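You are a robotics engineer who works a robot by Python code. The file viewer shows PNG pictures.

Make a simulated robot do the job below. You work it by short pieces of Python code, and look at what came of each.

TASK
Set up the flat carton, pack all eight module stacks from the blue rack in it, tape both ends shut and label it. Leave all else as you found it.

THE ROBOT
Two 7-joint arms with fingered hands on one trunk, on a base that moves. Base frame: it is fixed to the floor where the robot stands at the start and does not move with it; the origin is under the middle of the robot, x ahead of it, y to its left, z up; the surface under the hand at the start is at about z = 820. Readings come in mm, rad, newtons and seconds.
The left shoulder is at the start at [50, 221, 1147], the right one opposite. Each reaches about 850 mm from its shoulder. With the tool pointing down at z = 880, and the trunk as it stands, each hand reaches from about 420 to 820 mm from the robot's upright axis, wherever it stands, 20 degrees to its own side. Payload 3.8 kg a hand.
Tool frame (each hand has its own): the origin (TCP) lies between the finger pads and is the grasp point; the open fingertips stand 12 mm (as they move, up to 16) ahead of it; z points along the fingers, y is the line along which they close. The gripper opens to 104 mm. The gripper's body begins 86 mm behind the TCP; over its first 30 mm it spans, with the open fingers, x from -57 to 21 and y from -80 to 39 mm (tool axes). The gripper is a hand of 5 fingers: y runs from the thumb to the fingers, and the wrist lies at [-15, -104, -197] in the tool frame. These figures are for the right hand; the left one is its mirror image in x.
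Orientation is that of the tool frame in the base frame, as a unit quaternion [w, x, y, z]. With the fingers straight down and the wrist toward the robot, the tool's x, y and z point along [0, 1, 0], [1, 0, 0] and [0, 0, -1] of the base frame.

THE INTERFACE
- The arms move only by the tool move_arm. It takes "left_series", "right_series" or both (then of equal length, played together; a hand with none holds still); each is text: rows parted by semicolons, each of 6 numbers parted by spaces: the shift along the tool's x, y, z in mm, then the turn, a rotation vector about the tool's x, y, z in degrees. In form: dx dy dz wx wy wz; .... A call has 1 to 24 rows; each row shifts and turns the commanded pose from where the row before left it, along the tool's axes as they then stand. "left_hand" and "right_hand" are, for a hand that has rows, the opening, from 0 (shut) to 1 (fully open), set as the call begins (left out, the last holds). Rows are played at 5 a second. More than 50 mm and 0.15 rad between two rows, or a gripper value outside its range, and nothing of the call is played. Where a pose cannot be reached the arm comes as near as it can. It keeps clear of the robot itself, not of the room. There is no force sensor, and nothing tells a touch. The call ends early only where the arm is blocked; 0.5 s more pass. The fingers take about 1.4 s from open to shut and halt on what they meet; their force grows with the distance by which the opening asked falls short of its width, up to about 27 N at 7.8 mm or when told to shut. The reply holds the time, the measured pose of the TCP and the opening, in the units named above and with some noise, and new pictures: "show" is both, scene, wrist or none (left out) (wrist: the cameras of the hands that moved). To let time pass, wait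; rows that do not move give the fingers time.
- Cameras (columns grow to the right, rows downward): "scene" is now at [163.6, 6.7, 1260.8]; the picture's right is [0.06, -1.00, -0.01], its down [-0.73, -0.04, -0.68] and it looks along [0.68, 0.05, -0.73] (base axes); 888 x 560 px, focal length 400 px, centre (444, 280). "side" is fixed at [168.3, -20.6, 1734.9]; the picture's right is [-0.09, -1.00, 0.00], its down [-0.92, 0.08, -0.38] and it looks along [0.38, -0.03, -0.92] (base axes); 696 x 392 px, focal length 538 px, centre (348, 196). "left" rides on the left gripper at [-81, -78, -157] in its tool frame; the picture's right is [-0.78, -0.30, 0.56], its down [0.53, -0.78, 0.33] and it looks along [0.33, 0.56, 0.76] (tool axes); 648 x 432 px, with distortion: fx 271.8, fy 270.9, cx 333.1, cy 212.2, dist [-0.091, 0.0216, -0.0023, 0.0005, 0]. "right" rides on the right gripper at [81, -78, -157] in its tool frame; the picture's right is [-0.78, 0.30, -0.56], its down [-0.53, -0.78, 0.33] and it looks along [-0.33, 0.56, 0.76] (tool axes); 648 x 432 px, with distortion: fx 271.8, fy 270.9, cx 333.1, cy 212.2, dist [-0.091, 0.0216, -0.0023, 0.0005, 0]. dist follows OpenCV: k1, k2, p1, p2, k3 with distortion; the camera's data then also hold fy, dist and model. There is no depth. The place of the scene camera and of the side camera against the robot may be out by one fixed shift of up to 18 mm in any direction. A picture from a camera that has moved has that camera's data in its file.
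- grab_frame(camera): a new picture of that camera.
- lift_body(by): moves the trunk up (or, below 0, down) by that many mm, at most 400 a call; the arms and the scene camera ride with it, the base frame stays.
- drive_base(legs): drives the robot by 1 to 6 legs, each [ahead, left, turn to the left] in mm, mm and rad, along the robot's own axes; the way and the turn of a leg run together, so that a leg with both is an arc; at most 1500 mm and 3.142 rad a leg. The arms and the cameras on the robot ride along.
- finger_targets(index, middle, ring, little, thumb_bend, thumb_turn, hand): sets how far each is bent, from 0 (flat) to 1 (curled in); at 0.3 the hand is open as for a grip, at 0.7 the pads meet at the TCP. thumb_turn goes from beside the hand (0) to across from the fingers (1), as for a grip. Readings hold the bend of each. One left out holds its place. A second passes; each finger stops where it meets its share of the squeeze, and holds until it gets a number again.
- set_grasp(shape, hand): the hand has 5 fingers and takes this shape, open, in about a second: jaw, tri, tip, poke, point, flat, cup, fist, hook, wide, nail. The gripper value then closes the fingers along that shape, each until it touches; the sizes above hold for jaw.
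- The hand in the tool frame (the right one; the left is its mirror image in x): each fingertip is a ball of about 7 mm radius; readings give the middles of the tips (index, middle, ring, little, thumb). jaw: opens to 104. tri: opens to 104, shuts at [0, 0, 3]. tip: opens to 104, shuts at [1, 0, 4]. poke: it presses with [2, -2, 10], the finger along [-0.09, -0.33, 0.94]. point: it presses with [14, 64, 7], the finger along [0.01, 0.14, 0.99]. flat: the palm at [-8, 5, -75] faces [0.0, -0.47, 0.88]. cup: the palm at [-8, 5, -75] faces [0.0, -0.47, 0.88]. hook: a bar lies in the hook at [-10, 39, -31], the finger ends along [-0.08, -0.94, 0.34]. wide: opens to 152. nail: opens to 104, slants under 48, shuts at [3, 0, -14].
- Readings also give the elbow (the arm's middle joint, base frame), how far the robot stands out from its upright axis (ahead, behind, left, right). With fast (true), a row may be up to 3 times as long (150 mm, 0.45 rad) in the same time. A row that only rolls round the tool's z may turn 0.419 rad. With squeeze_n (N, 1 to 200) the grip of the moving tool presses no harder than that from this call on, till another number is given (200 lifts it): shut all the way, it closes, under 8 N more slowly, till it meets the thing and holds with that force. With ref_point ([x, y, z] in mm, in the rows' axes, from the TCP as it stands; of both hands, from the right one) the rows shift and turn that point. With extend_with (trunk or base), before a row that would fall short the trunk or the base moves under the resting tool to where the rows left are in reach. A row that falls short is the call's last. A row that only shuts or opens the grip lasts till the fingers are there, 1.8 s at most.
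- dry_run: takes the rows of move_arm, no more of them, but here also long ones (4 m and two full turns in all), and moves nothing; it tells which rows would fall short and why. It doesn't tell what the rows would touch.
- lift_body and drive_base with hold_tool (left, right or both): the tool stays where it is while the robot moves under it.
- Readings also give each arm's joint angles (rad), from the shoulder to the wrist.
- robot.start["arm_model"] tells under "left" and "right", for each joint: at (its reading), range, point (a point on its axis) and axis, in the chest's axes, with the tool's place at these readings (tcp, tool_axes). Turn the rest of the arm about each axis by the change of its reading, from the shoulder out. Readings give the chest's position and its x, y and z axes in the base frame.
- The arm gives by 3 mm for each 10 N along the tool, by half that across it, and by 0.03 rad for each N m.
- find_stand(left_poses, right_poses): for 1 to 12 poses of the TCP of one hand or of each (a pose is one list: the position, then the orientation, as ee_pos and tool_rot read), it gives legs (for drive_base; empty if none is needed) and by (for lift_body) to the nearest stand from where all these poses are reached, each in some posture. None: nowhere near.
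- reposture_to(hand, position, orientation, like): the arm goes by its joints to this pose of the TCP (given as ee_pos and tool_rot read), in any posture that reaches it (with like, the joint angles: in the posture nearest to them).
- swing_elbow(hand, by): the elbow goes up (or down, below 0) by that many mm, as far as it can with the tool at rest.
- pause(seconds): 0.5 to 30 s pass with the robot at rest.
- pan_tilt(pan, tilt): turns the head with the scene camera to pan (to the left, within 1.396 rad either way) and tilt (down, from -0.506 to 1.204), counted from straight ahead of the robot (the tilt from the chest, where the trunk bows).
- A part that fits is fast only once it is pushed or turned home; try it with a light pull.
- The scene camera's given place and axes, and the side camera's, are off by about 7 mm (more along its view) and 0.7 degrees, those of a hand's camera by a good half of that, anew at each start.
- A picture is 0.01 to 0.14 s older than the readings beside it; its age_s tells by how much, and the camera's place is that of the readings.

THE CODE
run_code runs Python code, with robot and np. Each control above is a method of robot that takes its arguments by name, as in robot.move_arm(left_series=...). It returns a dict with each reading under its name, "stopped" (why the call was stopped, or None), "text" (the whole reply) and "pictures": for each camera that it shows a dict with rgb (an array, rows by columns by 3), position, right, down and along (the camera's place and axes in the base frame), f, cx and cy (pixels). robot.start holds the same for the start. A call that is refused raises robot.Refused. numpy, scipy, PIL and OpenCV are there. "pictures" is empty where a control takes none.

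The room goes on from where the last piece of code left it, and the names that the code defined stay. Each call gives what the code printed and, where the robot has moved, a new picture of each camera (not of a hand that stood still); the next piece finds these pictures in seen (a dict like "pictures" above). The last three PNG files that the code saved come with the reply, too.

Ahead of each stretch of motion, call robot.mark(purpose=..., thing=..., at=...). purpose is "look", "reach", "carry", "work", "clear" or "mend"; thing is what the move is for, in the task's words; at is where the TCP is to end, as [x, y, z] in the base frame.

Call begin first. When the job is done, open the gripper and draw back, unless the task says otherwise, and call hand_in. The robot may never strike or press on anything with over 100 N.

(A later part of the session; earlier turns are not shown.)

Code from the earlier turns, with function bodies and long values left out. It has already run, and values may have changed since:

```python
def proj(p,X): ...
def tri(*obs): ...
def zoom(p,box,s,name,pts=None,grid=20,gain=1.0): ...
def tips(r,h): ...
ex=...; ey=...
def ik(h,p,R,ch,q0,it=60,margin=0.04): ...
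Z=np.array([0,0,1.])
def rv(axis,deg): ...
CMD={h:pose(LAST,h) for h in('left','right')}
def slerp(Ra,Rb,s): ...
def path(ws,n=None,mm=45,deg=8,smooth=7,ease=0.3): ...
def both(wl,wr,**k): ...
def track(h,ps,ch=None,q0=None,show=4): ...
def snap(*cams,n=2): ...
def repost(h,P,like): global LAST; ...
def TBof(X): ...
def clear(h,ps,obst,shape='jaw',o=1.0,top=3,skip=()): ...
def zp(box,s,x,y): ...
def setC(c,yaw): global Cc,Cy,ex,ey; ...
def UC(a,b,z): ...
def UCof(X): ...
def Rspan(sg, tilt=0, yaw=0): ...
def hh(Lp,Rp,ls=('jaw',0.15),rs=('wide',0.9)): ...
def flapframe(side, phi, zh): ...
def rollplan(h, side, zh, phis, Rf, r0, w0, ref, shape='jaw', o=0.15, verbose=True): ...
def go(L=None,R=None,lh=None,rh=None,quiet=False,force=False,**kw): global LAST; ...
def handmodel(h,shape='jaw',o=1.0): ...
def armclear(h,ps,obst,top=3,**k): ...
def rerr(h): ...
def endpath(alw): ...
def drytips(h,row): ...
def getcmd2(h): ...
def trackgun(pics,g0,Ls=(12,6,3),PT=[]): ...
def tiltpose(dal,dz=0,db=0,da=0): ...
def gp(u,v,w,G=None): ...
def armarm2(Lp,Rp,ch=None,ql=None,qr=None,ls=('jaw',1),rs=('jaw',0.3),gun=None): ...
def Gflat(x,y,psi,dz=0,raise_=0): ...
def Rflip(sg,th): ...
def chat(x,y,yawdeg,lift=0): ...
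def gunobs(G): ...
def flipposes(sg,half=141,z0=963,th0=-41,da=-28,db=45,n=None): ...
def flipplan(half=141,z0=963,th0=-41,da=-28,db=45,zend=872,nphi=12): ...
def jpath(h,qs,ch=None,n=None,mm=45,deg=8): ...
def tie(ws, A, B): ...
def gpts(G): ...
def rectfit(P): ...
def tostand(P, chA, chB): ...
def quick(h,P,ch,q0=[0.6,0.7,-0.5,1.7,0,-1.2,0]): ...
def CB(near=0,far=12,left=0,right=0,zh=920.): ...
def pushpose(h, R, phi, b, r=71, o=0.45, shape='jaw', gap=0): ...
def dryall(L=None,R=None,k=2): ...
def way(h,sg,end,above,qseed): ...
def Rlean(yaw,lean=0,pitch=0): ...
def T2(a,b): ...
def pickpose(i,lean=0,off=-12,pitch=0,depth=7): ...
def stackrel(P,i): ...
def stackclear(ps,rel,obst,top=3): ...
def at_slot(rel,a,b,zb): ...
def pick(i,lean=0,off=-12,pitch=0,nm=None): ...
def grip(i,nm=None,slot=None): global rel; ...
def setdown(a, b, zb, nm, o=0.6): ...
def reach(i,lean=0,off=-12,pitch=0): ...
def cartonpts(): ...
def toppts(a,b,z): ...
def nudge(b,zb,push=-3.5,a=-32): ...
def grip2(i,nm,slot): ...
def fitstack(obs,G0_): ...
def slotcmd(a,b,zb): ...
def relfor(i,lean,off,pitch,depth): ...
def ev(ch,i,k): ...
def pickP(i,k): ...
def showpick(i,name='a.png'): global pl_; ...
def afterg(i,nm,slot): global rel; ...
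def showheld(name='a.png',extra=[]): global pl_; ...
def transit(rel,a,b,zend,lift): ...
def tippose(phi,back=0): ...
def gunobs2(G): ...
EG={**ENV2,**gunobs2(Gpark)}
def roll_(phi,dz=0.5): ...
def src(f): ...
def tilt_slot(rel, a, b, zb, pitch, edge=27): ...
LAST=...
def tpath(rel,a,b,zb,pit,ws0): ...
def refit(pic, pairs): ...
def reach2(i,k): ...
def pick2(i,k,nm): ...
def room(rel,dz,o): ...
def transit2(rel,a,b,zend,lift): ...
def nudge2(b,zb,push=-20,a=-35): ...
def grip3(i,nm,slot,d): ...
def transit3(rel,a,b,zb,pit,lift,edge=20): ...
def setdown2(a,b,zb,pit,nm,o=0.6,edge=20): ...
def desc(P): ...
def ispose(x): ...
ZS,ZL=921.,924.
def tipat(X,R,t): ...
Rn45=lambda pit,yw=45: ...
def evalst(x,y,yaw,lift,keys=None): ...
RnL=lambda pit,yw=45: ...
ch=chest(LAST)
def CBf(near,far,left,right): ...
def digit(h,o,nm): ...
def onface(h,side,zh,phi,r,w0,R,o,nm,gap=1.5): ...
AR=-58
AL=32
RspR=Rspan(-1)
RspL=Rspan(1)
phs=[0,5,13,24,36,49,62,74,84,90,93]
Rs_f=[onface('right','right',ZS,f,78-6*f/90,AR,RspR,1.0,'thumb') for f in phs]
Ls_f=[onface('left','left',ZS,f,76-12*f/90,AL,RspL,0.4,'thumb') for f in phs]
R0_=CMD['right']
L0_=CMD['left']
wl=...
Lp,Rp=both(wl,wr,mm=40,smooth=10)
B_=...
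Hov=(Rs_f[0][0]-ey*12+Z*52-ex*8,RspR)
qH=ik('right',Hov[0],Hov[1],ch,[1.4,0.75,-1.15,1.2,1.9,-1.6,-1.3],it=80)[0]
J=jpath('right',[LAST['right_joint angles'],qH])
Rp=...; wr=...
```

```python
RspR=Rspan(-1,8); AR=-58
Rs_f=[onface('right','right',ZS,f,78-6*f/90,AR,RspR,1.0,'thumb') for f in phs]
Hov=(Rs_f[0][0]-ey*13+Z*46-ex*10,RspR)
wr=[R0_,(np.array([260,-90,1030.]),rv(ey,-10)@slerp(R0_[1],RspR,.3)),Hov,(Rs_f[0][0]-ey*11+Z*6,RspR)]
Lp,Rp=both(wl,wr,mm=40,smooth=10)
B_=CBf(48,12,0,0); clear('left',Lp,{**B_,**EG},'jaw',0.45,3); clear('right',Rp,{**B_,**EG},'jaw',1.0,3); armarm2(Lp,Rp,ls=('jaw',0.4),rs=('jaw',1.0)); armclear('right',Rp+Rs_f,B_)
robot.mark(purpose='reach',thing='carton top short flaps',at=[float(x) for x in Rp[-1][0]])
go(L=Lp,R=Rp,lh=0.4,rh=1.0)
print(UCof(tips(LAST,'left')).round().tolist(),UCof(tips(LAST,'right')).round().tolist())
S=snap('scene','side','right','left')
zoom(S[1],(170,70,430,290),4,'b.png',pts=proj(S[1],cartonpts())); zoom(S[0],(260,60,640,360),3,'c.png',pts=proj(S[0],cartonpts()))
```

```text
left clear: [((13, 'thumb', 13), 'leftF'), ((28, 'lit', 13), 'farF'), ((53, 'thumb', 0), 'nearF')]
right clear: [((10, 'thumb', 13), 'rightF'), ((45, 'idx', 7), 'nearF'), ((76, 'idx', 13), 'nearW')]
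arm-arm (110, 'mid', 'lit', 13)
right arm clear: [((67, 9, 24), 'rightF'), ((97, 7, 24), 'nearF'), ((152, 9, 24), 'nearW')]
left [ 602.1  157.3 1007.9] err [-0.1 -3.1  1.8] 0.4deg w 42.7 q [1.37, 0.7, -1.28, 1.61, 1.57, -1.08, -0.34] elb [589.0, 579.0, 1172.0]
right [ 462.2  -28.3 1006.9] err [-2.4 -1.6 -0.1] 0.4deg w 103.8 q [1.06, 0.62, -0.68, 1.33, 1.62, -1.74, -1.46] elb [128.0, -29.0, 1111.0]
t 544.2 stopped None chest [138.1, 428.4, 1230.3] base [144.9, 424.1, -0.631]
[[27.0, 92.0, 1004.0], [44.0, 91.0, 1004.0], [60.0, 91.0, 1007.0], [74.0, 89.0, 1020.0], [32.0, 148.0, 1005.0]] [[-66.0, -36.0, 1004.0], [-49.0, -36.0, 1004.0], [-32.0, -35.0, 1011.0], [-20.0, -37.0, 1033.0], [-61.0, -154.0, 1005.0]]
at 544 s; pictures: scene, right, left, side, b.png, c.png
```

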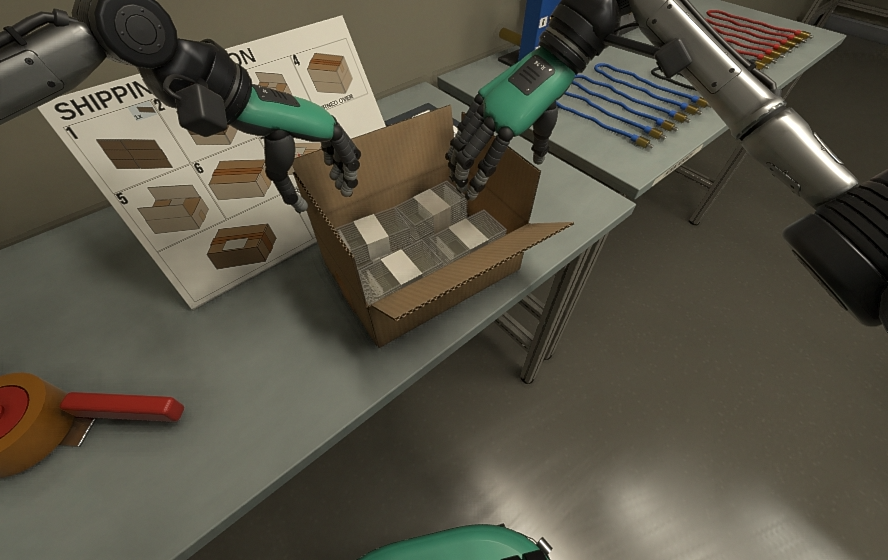

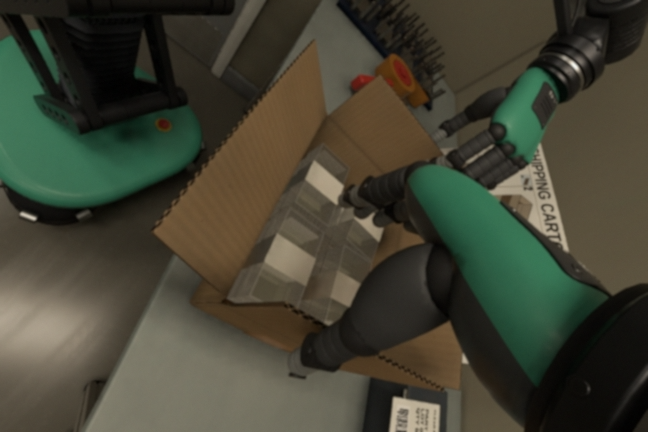

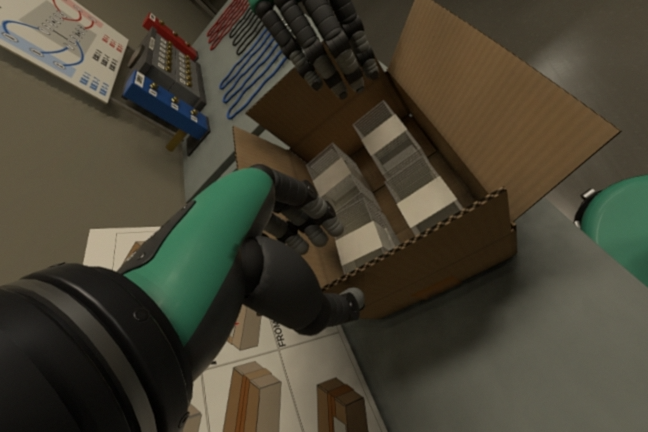

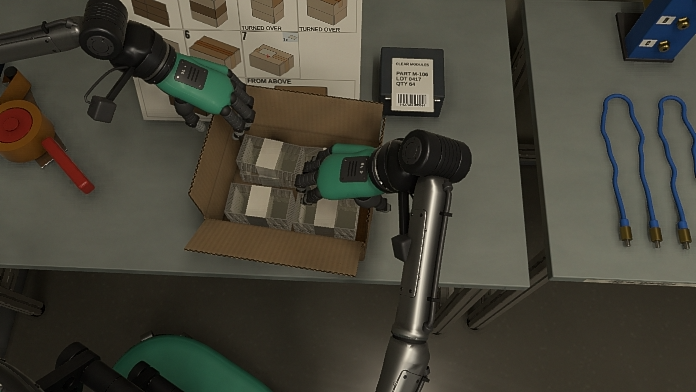

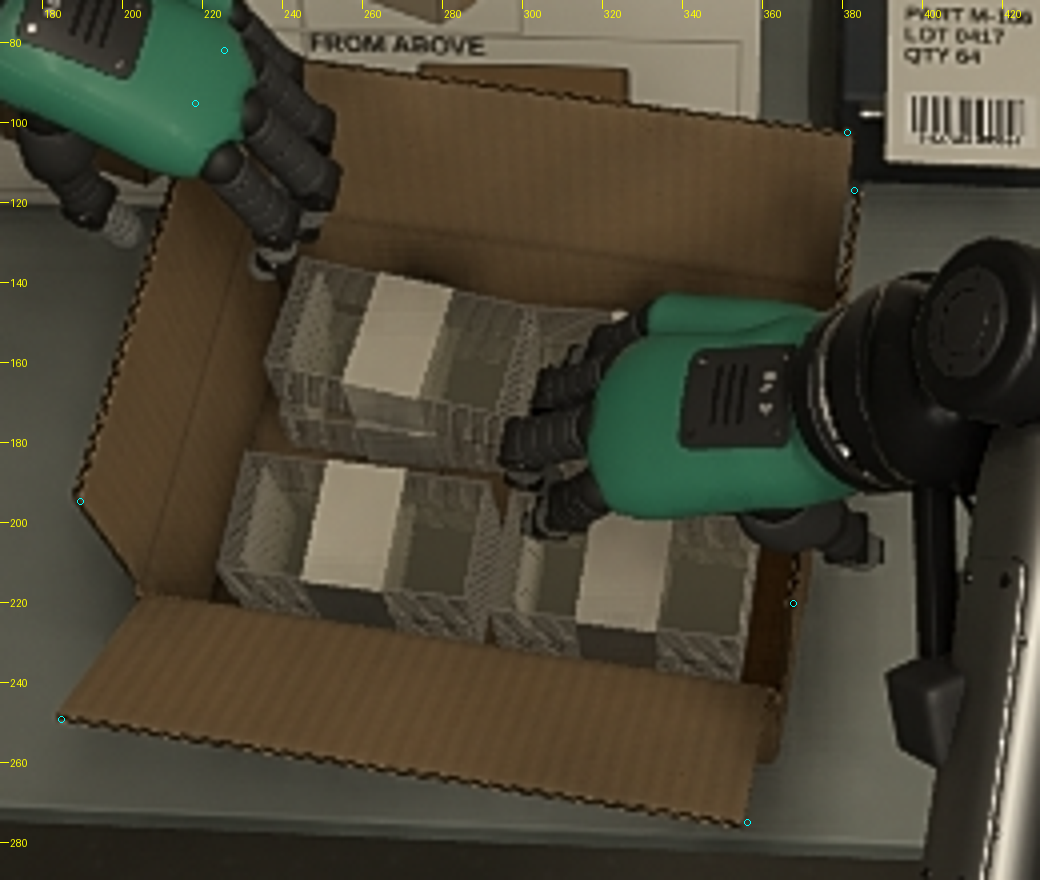

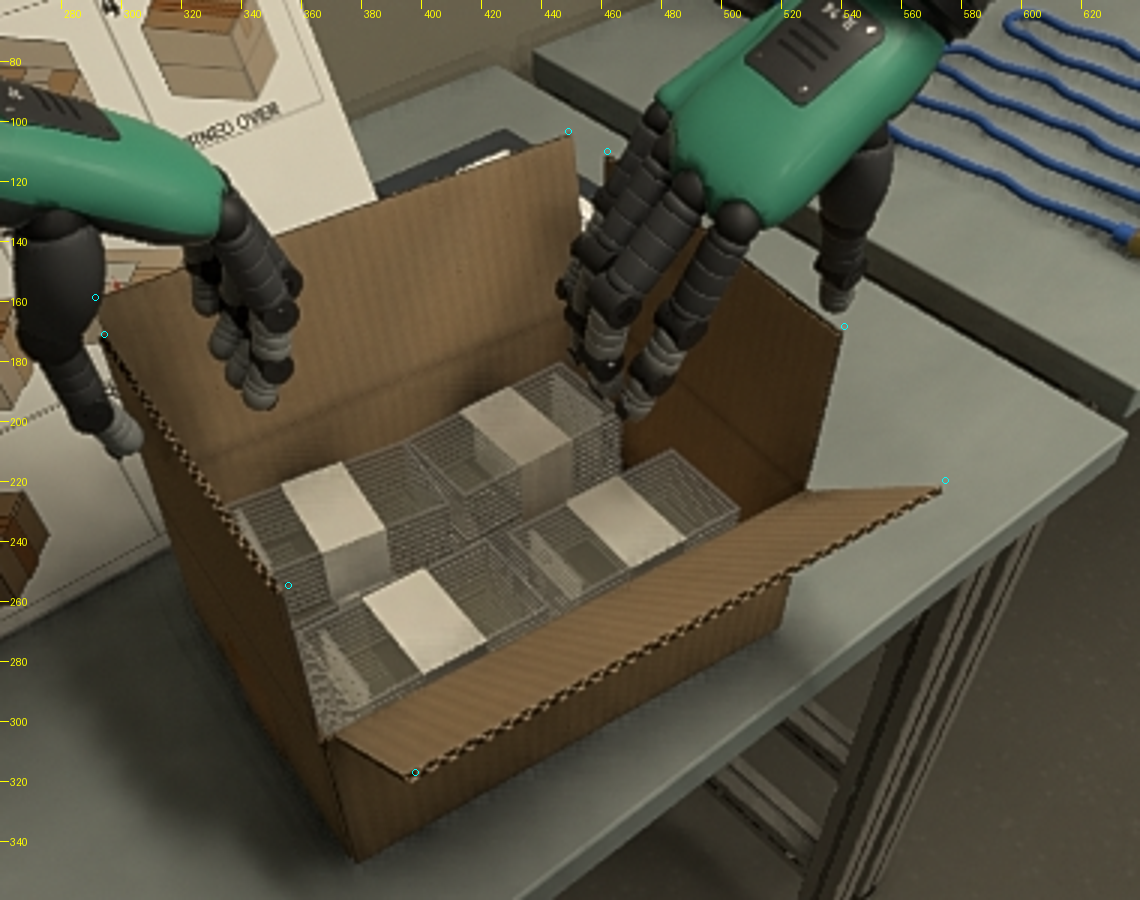

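```python
phL=[0,5,14,26,39,53,66,78,87,92,93]
Ls_f=[onface('left','left',ZS,f,76-12*f/90,AL,RspL,0.4,'thumb') for f in phL]
sh=lambda ps,d:[(p+d,R) for p,R in ps]
Ls_f=sh(Ls_f,ey*2.5-Z*1); Rs_f2=sh(Rs_f,ey*2+ex*2)
hh(Ls_f,Rs_f2,('jaw',0.4),('jaw',1.0))
robot.mark(purpose='work',thing='carton top short flaps',at=[float(x) for x in Rs_f2[-1][0]])
go(L=Ls_f,R=Rs_f2)
print(UCof(tips(LAST,'left')).round().tolist(),UCof(tips(LAST,'right')).round().tolist())
S=snap('scene','side','right','left')
zoom(S[1],(170,70,430,290),4,'b.png',pts=proj(S[1],cartonpts())); zoom(S[0],(260,60,640,360),3,'c.png',pts=proj(S[0],cartonpts()))
```

```text
hand-hand (20, 'palm', 'lit', 6)
left [579.4  77.5 931.9] err [-3.9 -4.1  2.6] 0.3deg w 40.7 q [1.29, 0.41, -1.35, 1.31, 1.47, -0.95, -0.38] elb [565.0, 502.0, 1142.0]
right [487.6  62.7 930.4] err [-1.  -2.3  1.7] 0.5deg w 100.2 q [0.9, 0.54, -0.78, 1.48, 1.5, -1.53, -1.35] elb [130.0, -2.0, 1069.0]
t 546.9 stopped None chest [137.1, 429.8, 1232.4] base [144.8, 424.1, -0.629]
[[23.0, 9.0, 928.0], [40.0, 8.0, 928.0], [57.0, 8.0, 932.0], [71.0, 6.0, 944.0], [29.0, 60.0, 929.0]] [[-62.0, 63.0, 929.0], [-45.0, 61.0, 928.0], [-29.0, 59.0, 934.0], [-16.0, 58.0, 956.0], [-57.0, -58.0, 929.0]]
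at 547 s; pictures: scene, right, left, side, b.png, c.png
```

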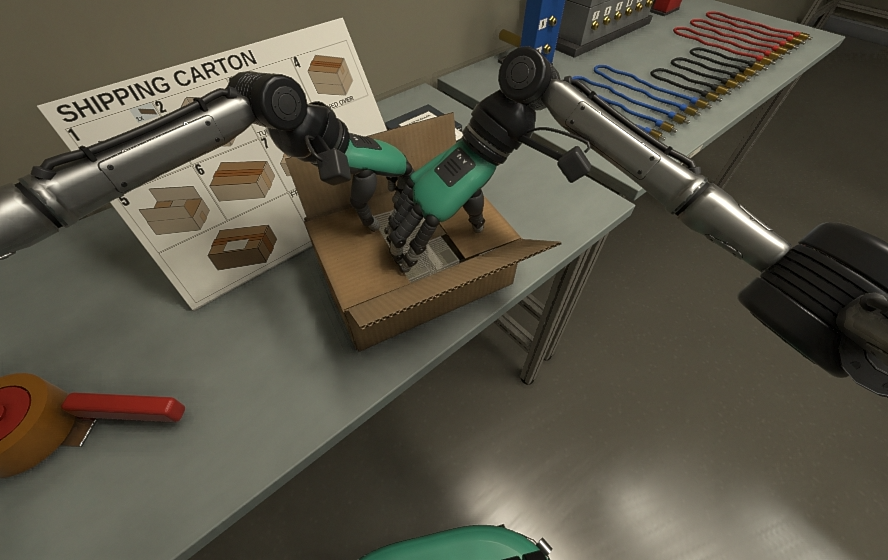

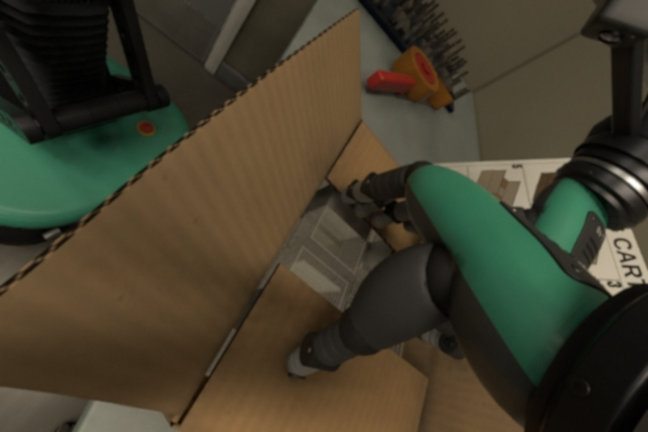

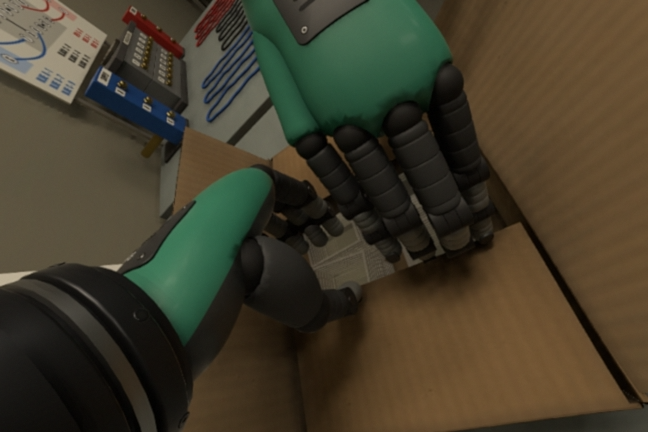

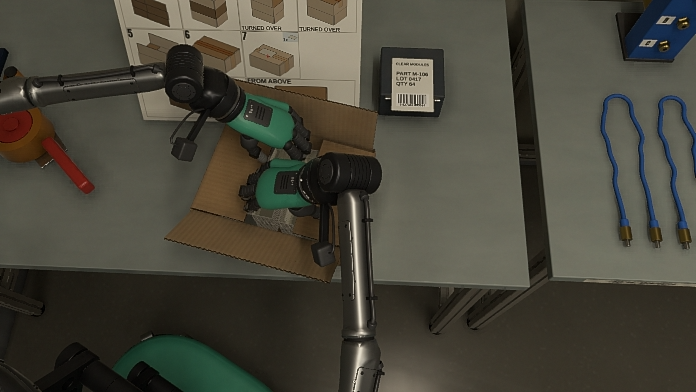

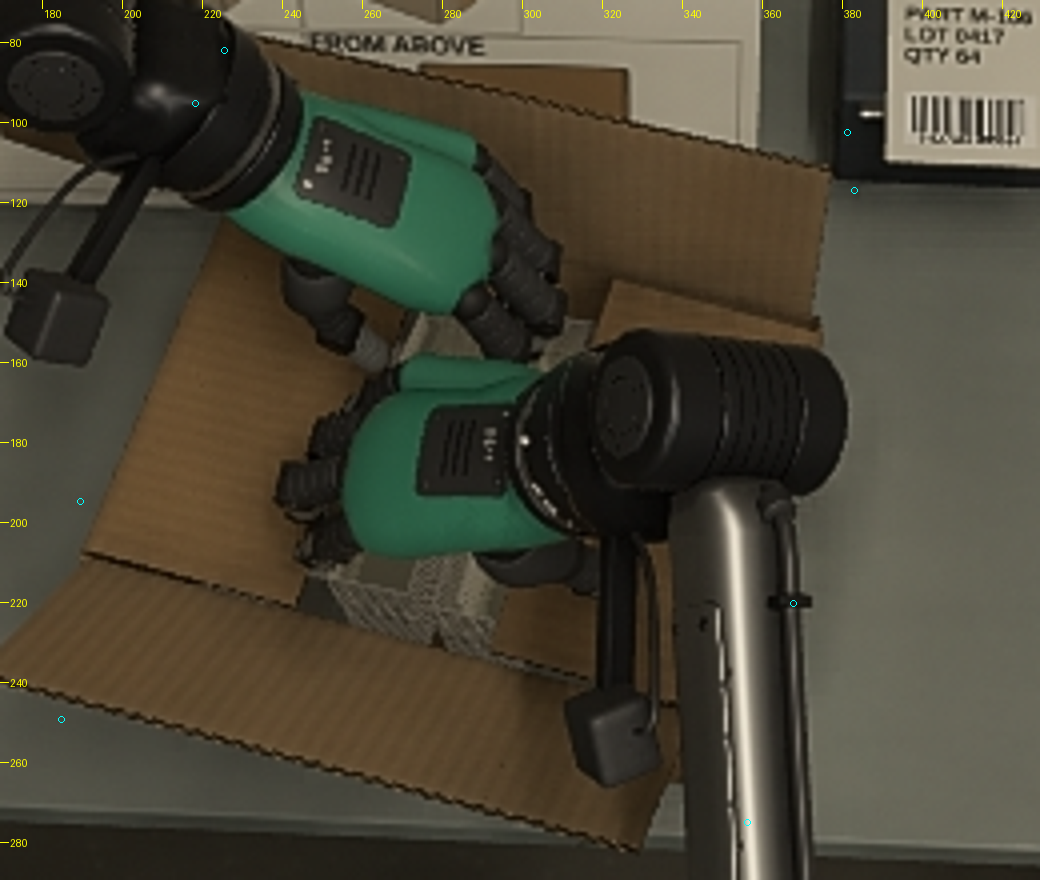

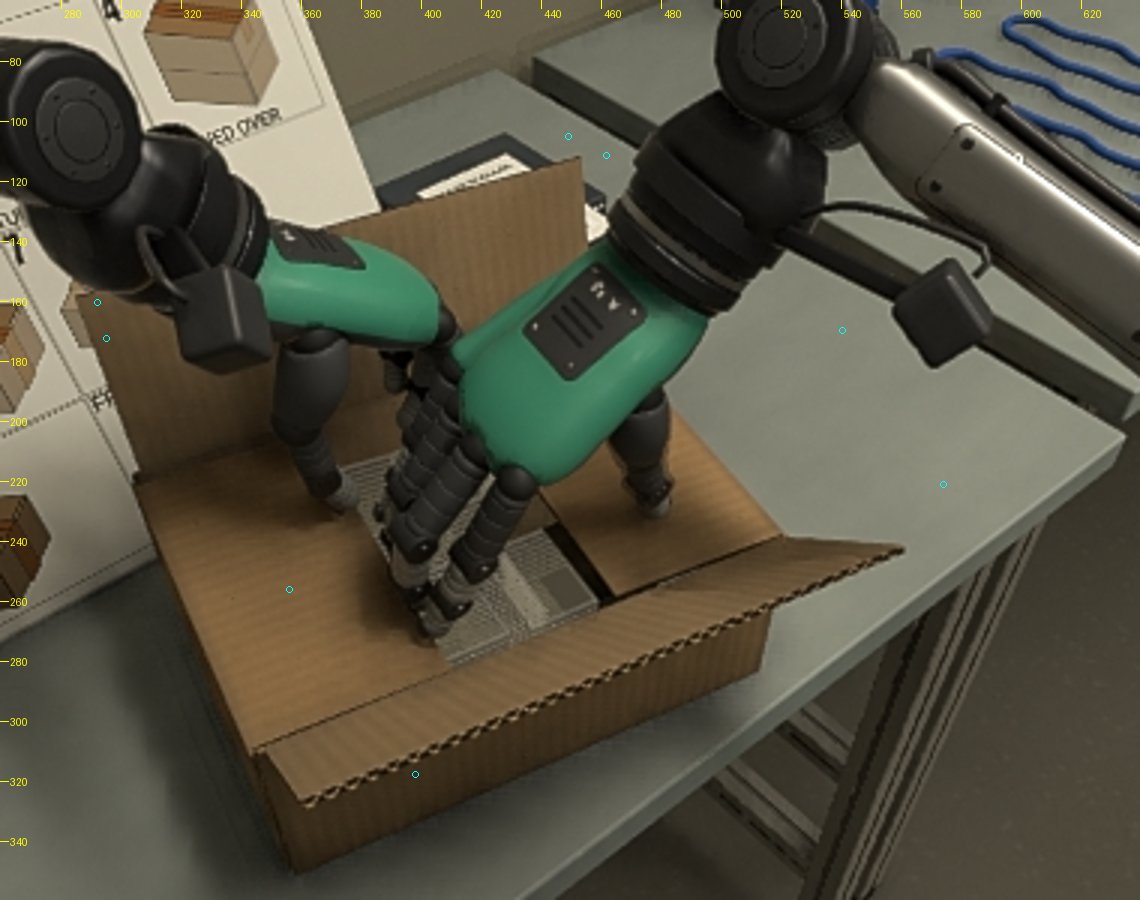

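```python
c,y=refit(S[1],[((383.3,103.3),(378,112),1014),((184.3,249.2),(164.7,239),984),((355.8,276.2),(330,283),984),((205.7,218.5),(190.8,208.3),923)])
setC(c,y)
print(UCof(tips(LAST,'left')).round().tolist(),UCof(tips(LAST,'right')).round().tolist())
bs=(260,60,640,360); bd=(170,70,430,290)
for nm,o in dict(Ltip_near=[(S[0],*zp(bs,3,450,662)),(S[1],*zp(bd,4,298,605)),(S[3],522,223)],Rtip_near=[(S[0],*zp(bs,3,617,597)),(S[1],*zp(bd,4,493,650)),(S[2],279,265)],hingeNL=[(S[0],*zp(bs,3,254,750)),(S[1],*zp(bd,4,83,553)),(S[3],641,404)],nearL=[(S[0],*zp(bs,3,305,803)),(S[1],164.7,239),(S[2],358,10)],farR=[(S[0],*zp(bs,3,580,157)),(S[1],378,112),(S[3],188,127)]).items():
    X,e=tri(*o); print(nm,UCof(X).round(1),e)
print(TBof(UC(-93,132,820)),TBof(UC(-93,-132,820)),TBof(UC(93,132,820)))
def cpts2(): return [UC(-160,126,984),UC(-160,-126,984),UC(111,125,1014),UC(111,-125,1014)]+[UC(a,b,922) for a in(-87,87) for b in(-41,41)]+[UC(a,b,923) for a in(-92,92) for b in(-131,131)]
zoom(S[0],(260,60,640,360),3,'c.png',pts=proj(S[0],cpts2())); zoom(S[3],(200,100,648,432),2.6,'a.png',pts=proj(S[3],cpts2()),gain=1.5)
```

```text
new centre [544.3  66.8] yaw -19.572014928817435 res 2.1339061581406327
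[[26.0, -6.0, 928.0], [44.0, -4.0, 928.0], [60.0, -3.0, 932.0], [74.0, -4.0, 944.0], [27.0, 46.0, 929.0]] [[-64.0, 39.0, 929.0], [-47.0, 39.0, 928.0], [-30.0, 39.0, 934.0], [-18.0, 38.0, 956.0], [-47.0, -81.0, 929.0]]
Ltip_near [-84.9  43.1 921. ] [1.7, 1.9, 1.8]
Rtip_near [-83.5 -39.8 920.3] [0.4, 0.3, 0.5]
hingeNL [-86.9 132.8 921.6] [0.1, 0.0, 0.1]
nearL [-159.   127.9  980.8] [0.3, 1.4, 1.4]
farR [ 112.3 -128.1 1009.2] [1.6, 0.6, 2.1]
[[ 73.5 573.5 820. ]] [[ 17.5 315.5 820. ]] [[255.3 534.  820. ]]
at 547 s; pictures: c.png, a.png
```

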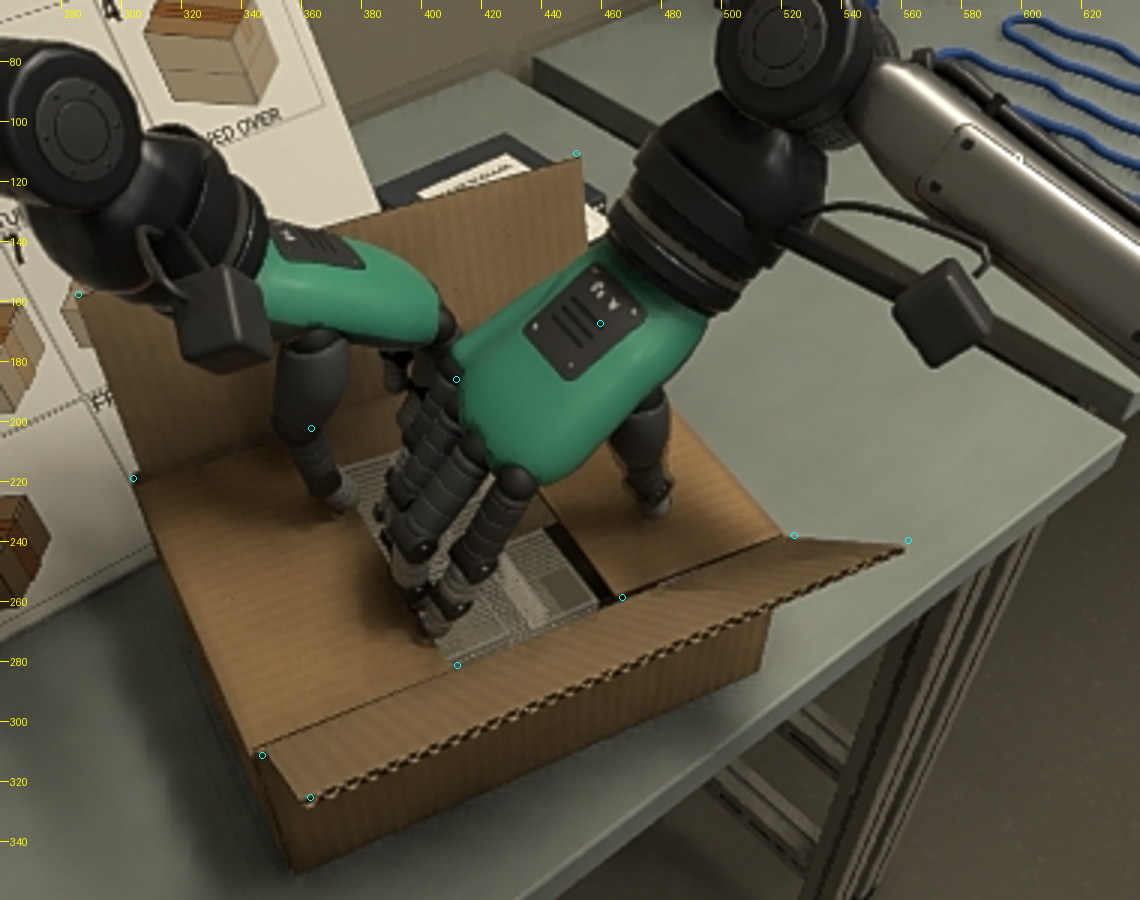

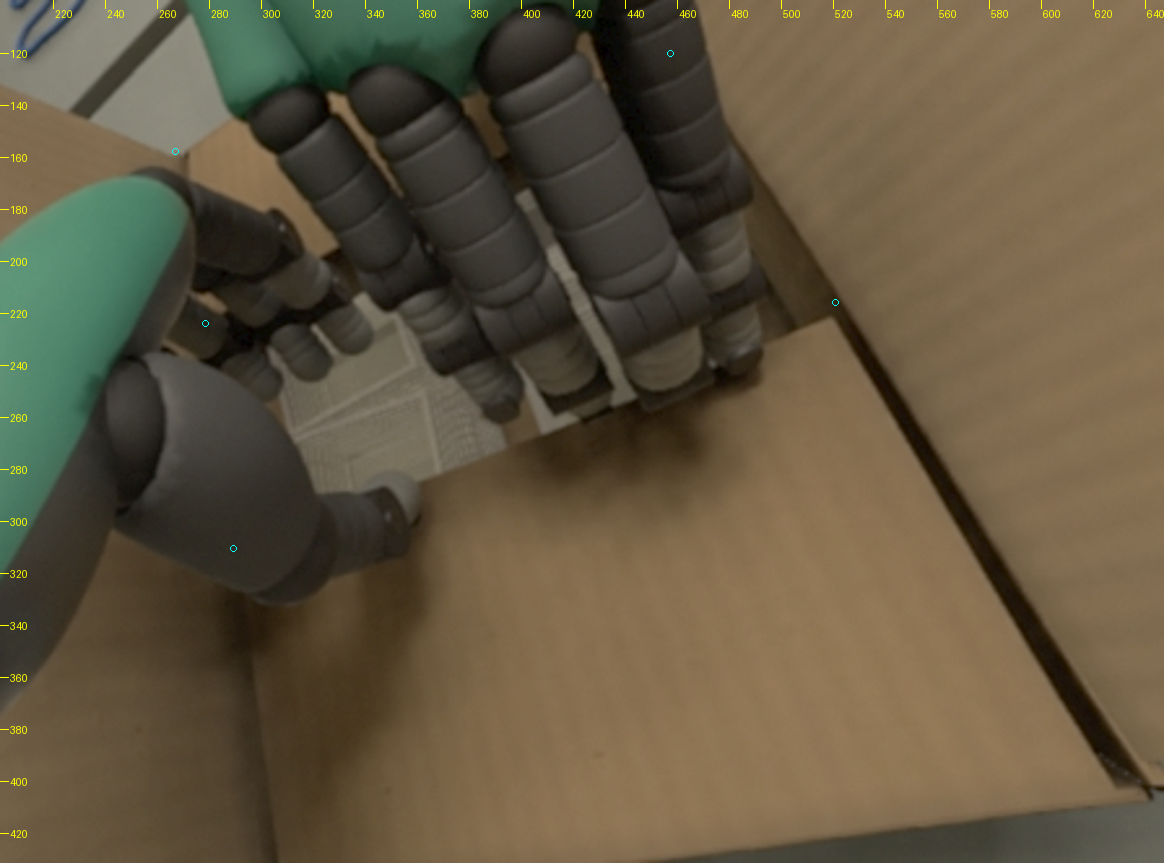

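```python
setC(UC(1,1,0),Cy)
p,R=CMD['right']; R2=rv(Z,-4)@R
ps=[(p+Z*5+ey*3,slerp(R,R2,.2)),(p+Z*6+ey*11,slerp(R,R2,.6)),(p+Z*4+ey*19,R2),(p-Z*2+ey*20,R2)]
robot.mark(purpose='mend',thing='carton top short flaps',at=[float(x) for x in ps[-1][0]])
go(R=ps)
print(UCof(tips(LAST,'left')).round().tolist(),UCof(tips(LAST,'right')).round().tolist())
S=snap('scene','side','right','left')
zoom(S[0],(260,60,640,360),3,'c.png',pts=proj(S[0],cpts2())); zoom(S[3],(200,100,648,432),2.6,'a.png',pts=proj(S[3],cpts2()),gain=1.5)
```

```text
left [579.8  78.7 930.9] err [-3.5 -2.9  1.6] 0.3deg w 42.6 q [1.29, 0.41, -1.35, 1.31, 1.47, -0.95, -0.38] elb [569.0, 502.0, 1144.0]
right [495.6  83.2 927.7] err [ 0.3 -0.6  1. ] 0.3deg w 94.2 q [0.88, 0.53, -0.79, 1.53, 1.46, -1.47, -1.25] elb [129.0, 2.0, 1067.0]
t 548.5 stopped None chest [137.1, 429.8, 1232.4] base [144.8, 424.1, -0.631]
[[25.0, -5.0, 927.0], [43.0, -4.0, 927.0], [59.0, -3.0, 931.0], [73.0, -3.0, 943.0], [25.0, 54.0, 927.0]] [[-60.0, 56.0, 924.0], [-43.0, 57.0, 926.0], [-27.0, 58.0, 932.0], [-15.0, 57.0, 954.0], [-49.0, -62.0, 927.0]]
at 550 s; pictures: scene, right, side, c.png, a.png
```

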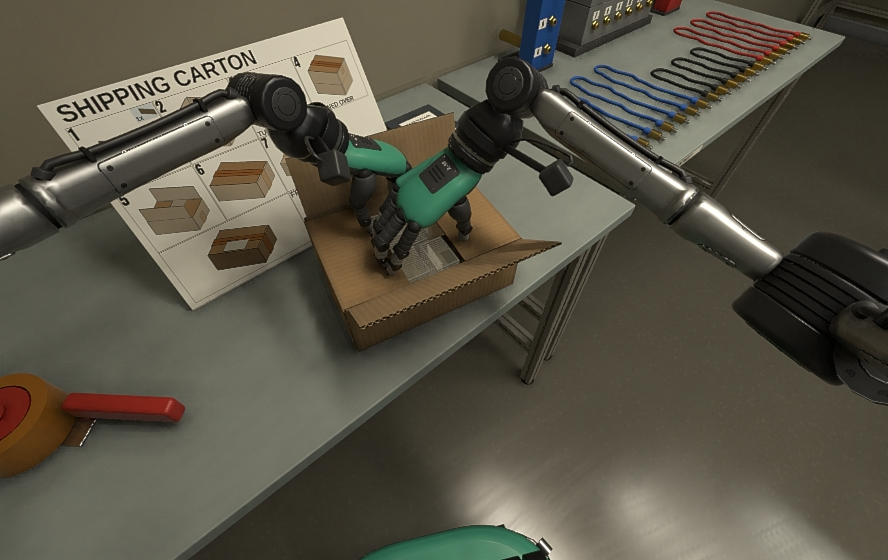

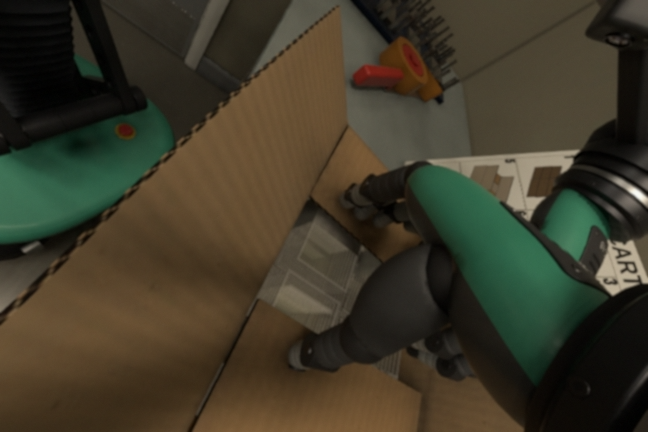

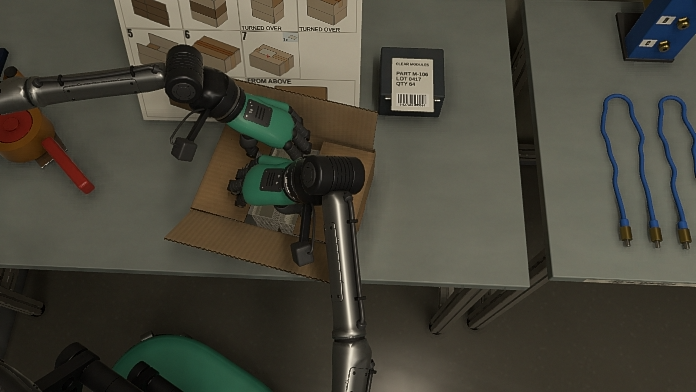

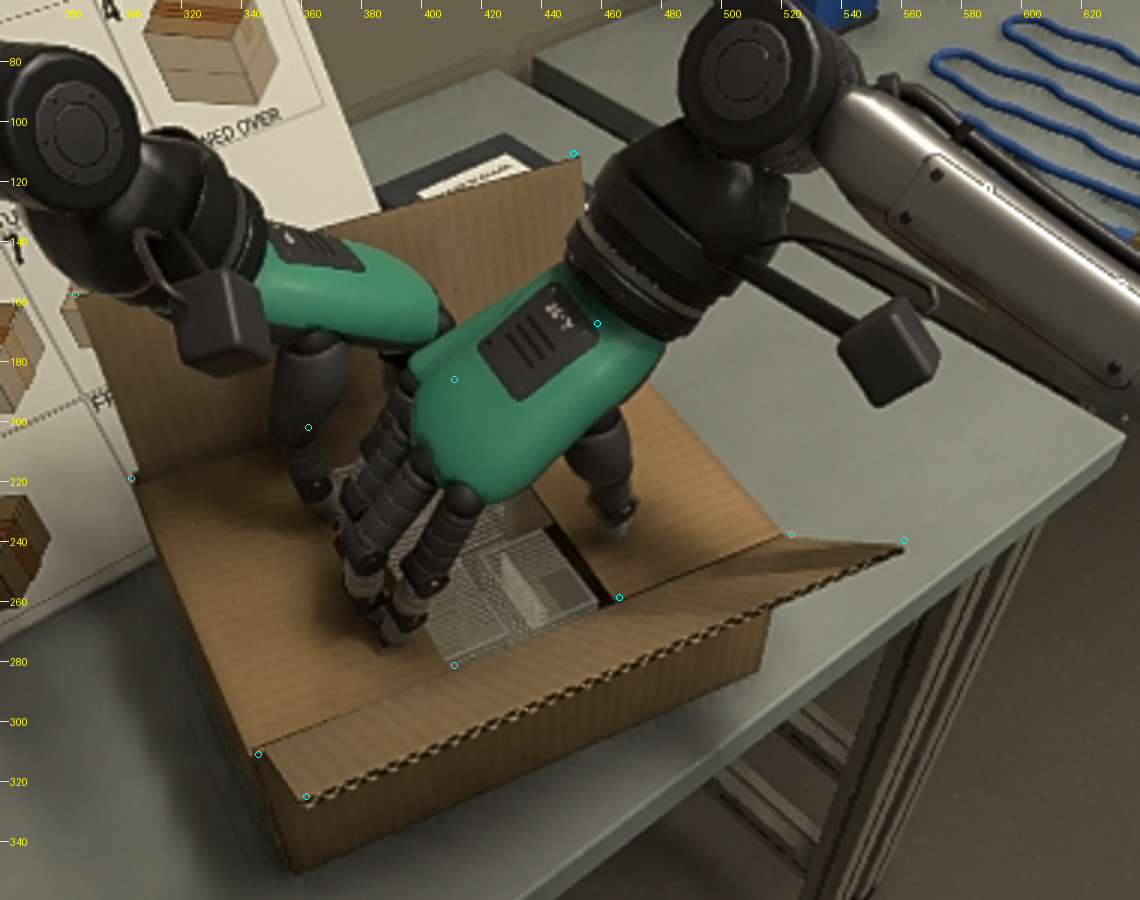

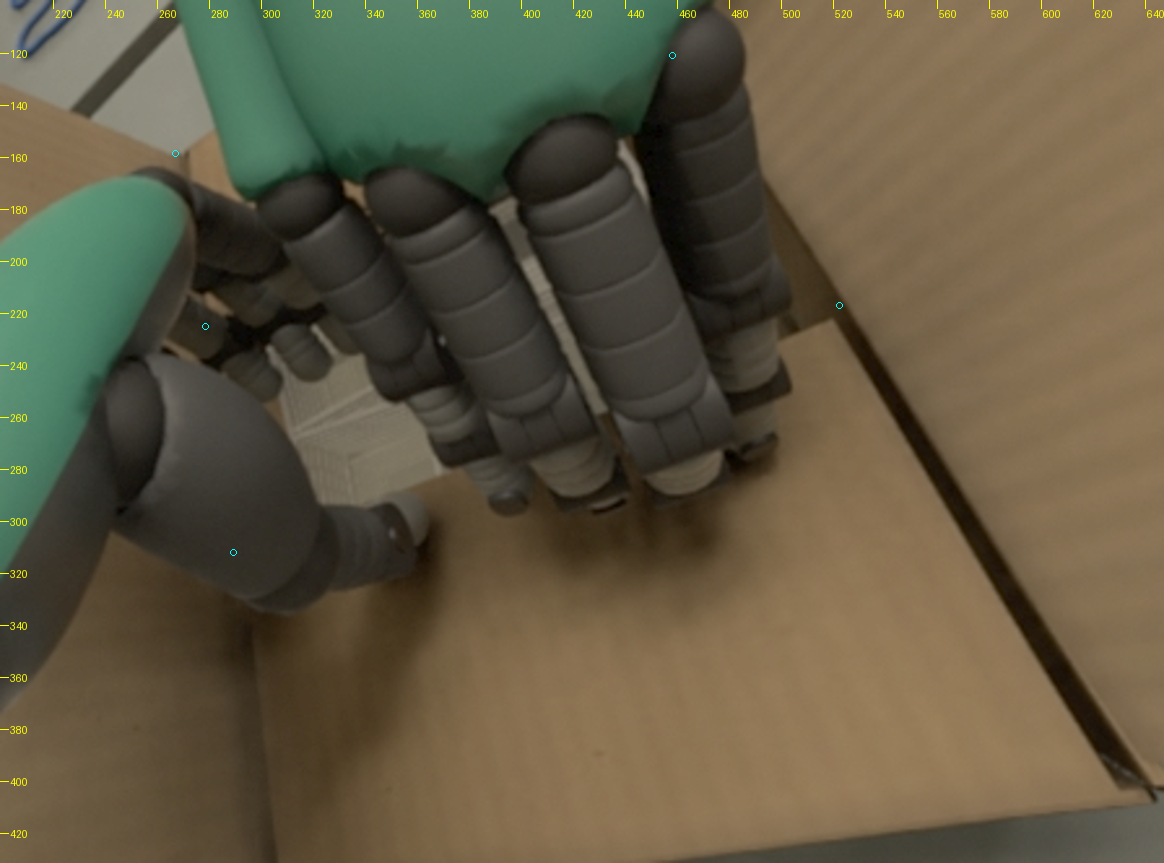

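```python
phF=[-13,-8,0,10,22,35,48,61,73,83,89,91]
def RfL(f): return Rspan(1,np.interp(f,[-13,30,90],[-15,-10,0]))
Lf_=[onface('left','far',ZL,f,np.interp(f,[-13,20,90],[78,69,58]),32,RfL(f),0.1,'idx') for f in phF]
L0_=CMD['left']; p,R=L0_
wl=[L0_,(p+Z*60+ex*8+ey*8,R),(UC(72,42,1036),slerp(R,Lf_[0][1],.5)),(Lf_[0][0]+ex*16+Z*34,Lf_[0][1]),(Lf_[0][0]+ex*12+Z*3,Lf_[0][1])]
Lp=path(wl,mm=38,smooth=10)
print(len(Lp),[UCof(p[0]).round().tolist() for p in Lf_])
B_=CBf(48,13,-90,-90); clear('left',Lp[1:],{**B_,**EG},'jaw',0.25,4); armarm2(Lp+Lf_,[CMD['right']],ls=('jaw',0.2),rs=('jaw',1.0)); armclear('left',Lp+Lf_,{**B_,**EG})
print(track('left',Lp+Lf_,show=0)); dryall(L=Lp+Lf_)
for i,f in enumerate(phF): print(f,end=' '); clear('left',[Lf_[i]],{**CBf(48,-f,-90,-90),**EG},'jaw',0.1,2)
```

```text
7 [[125.0, 44.0, 1001.0], [118.0, 44.0, 1001.0], [107.0, 44.0, 1001.0], [95.0, 44.0, 999.0], [81.0, 44.0, 994.0], [67.0, 44.0, 987.0], [56.0, 44.0, 977.0], [48.0, 44.0, 966.0], [43.0, 44.0, 954.0], [40.0, 44.0, 944.0], [40.0, 44.0, 938.0], [40.0, 44.0, 936.0]]
left clear: [((7, 'lit', 1), 'farF'), ((47, 'thumb', 0), 'leftF'), ((52, 'ring', 0), 'farW'), ((67, 'mid', 0), 'rightF')]
arm-arm (25, 'palm', 'palm', 0)
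left arm clear: [((66, 9, 18), 'farF'), ((117, 9, 18), 'sign'), ((156, 9, 18), 'farW')]
(array([ 1.4, -0.2, -0.8,  0.1,  1.3, -1.4, -1.2]), np.float64(43.02386490784434), np.float64(0.04000000000000001))
left hand would fall short: row 3, 4, 5 (row 3: the arm is stretched; short by 25.0 mm and 0.052 rad; another posture of the arm reaches the last pose; with extend_with the robot looks for a place from which the rows are in reach)
-13 left clear: [((0, 'idx', 0), 'farF'), ((70, 'idx', 0), 'farW')]
-8 left clear: [((0, 'idx', 0), 'farF'), ((69, 'thumb', 0), 'farW')]
0 left clear: [((0, 'idx', 0), 'farF'), ((66, 'thumb', 0), 'farW')]
10 left clear: [((0, 'idx', 0), 'farF'), ((62, 'mid', 0), 'farW')]
22 left clear: [((0, 'idx', 0), 'farF'), ((56, 'mid', 0), 'farW')]
35 left clear: [((0, 'idx', 0), 'farF'), ((50, 'ring', 0), 'farW')]
48 left clear: [((0, 'idx', 0), 'farF'), ((42, 'ring', 0), 'farW')]
61 left clear: [((0, 'idx', 0), 'farF'), ((31, 'thumb', 0), 'leftF')]
73 left clear: [((0, 'idx', 0), 'farF'), ((20, 'thumb', 0), 'leftF')]
83 left clear: [((0, 'idx', 0), 'farF'), ((10, 'thumb', 0), 'leftF')]
89 left clear: [((0, 'thumb', 0), 'farF'), ((4, 'thumb', 0), 'leftF')]
91 left clear: [((0, 'thumb', 0), 'farF'), ((2, 'thumb', 0), 'leftF')]
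at 552 s; pictures: scene, side
```

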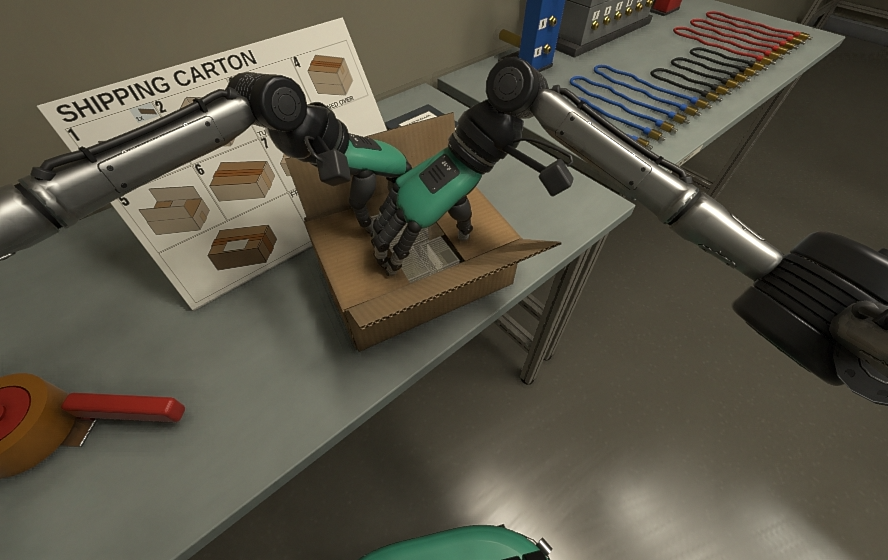

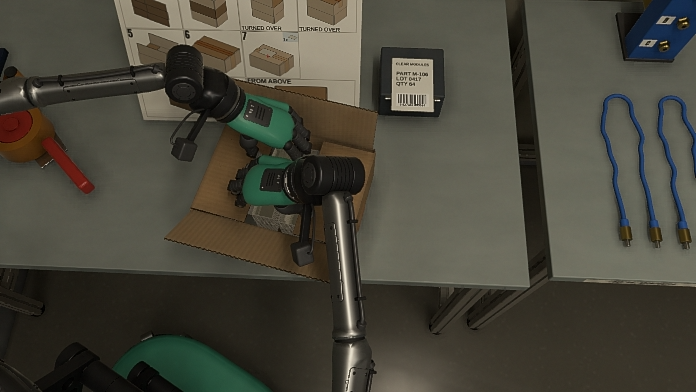

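```python
def RfL(f): return rv(ex,-np.interp(f,[-13,40,90],[26,20,8]))@rv(Z,np.interp(f,[-13,90],[10,5]))@Rspan(1,np.interp(f,[-13,30,90],[-9,-7,0]))
Lf0=rollplan('left','far',ZL,phF,RfL,79,50,[-6,12,4],o=0.1)
Lf_=[]
for P_,f in zip(Lf0,phF):
    H,d,n,w=flapframe('far',f,ZL); Lf_.append((P_[0]-d*np.interp(f,[-13,20,90],[0,5,6]),P_[1]))
L0_=CMD['left']; p,R=L0_
wl=[L0_,(p+Z*62+ex*2+ey*10,slerp(R,Lf_[0][1],.25)),(UC(62,52,1036),slerp(R,Lf_[0][1],.7)),(Lf_[0][0]+ex*14+Z*34,Lf_[0][1]),(Lf_[0][0]+ex*12+Z*3,Lf_[0][1])]
Lp=path(wl,mm=38,smooth=10)
print(len(Lp),[UCof(p[0]).round().tolist() for p in Lf_])
B_=CBf(48,13,-90,-90); clear('left',Lp[1:],{**B_,**EG},'jaw',0.25,4); armarm2(Lp+Lf_,[CMD['right']],ls=('jaw',0.2),rs=('jaw',1.0)); armclear('left',Lp+Lf_,{**B_,**EG})
print(track('left',Lp+Lf_,show=3)); dryall(L=Lp+Lf_)
for i,f in enumerate(phF): print(f,end=' '); clear('left',[Lf_[i]],{**CBf(48,-f,-90,-90),**EG},'jaw',0.1,2)
```

```text
[(-13, 'thumb', 92, 106), (-8, 'thumb', 91, 106), (0, 'thumb', 75, 93), (10, 'thumb', 63, 73), (22, 'thumb', 62, 73), (35, 'thumb', 60, 73), (48, 'thumb', 58, 72), (61, 'thumb', 57, 72), (73, 'thumb', 55, 72), (83, 'thumb', 54, 71), (89, 'thumb', 53, 71), (91, 'thumb', 53, 71)]
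7 [[125.0, 63.0, 995.0], [117.0, 63.0, 996.0], [106.0, 63.0, 995.0], [93.0, 63.0, 992.0], [82.0, 63.0, 988.0], [70.0, 63.0, 982.0], [61.0, 62.0, 974.0], [53.0, 61.0, 964.0], [49.0, 60.0, 954.0], [47.0, 60.0, 945.0], [46.0, 59.0, 940.0], [46.0, 59.0, 938.0]]
left clear: [((5, 'thumb', 3), 'farF'), ((48, 'thumb', 0), 'leftF'), ((57, 'wrist', 5), 'sign'), ((58, 'ring', 0), 'farW')]
arm-arm (25, 'palm', 'palm', 0)
left arm clear: [((65, 9, 6), 'sign'), ((87, 9, 18), 'farF'), ((155, 9, 18), 'leftF')]
left 0 [585.4  85.1 953.9] [1.29, 0.46, -1.31, 1.35, 1.52, -0.96, -0.4] e 0 0 elb [ 572.  515. 1145.] wr [ 630.  191. 1146.]
left 3 [ 631.3   92.8 1032.1] [1.24, 0.54, -1.07, 1.26, 1.83, -0.98, -0.65] e 0 0 elb [ 576.  541. 1141.] wr [ 707.  241. 1181.]
left 6 [695.9  80.8 998.5] [1.22, 0.33, -0.92, 0.73, 1.99, -1.11, -1.06] e 0 0 elb [ 558.  486. 1134.] wr [ 783.  245. 1123.]
left 9 [666.3  91.6 995.2] [1.14, 0.44, -0.93, 1.02, 1.92, -1.03, -0.91] e 0 0 elb [ 562.  522. 1115.] wr [ 751.  253. 1125.]
left 12 [632.9 102.7 981.9] [1.09, 0.53, -0.98, 1.25, 1.8, -0.97, -0.77] e 0 0 elb [ 563.  549. 1106.] wr [ 711.  255. 1126.]
left 15 [611.8 108.  953.7] [1.11, 0.55, -1.09, 1.37, 1.61, -0.94, -0.62] e 0 0 elb [ 566.  552. 1110.] wr [ 671.  241. 1124.]
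left 18 [608.7 108.  938. ] [1.12, 0.53, -1.13, 1.38, 1.52, -0.95, -0.58] e 0 0 elb [ 565.  546. 1112.] wr [ 658.  230. 1119.]
(array([ 1.1,  0.5, -1.1,  1.4,  1.5, -0.9, -0.6]), np.float64(0.0023347836216629394), np.float64(0.6948106860033183))
every row is in reach
-13 left clear: [((0, 'thumb', 0), 'farF'), ((60, 'thumb', 0), 'farW')]
-8 left clear: [((0, 'thumb', 0), 'farF'), ((58, 'thumb', 0), 'farW')]
0 left clear: [((0, 'thumb', 0), 'farF'), ((54, 'thumb', 0), 'farW')]
10 left clear: [((0, 'thumb', 0), 'farF'), ((51, 'thumb', 0), 'farW')]
22 left clear: [((0, 'thumb', 0), 'farF'), ((48, 'thumb', 0), 'farW')]
35 left clear: [((0, 'thumb', 0), 'farF'), ((44, 'thumb', 0), 'leftF')]
48 left clear: [((0, 'thumb', 0), 'farF'), ((36, 'thumb', 0), 'leftF')]
61 left clear: [((0, 'thumb', 0), 'farF'), ((27, 'thumb', 0), 'leftF')]
73 left clear: [((0, 'thumb', 0), 'farF'), ((17, 'thumb', 0), 'leftF')]
83 left clear: [((0, 'thumb', 0), 'farF'), ((9, 'thumb', 0), 'leftF')]
89 left clear: [((0, 'thumb', 0), 'farF'), ((4, 'thumb', 0), 'leftF')]
91 left clear: [((0, 'thumb', 0), 'farF'), ((2, 'thumb', 0), 'leftF')]
at 554 s; pictures: scene, side
```

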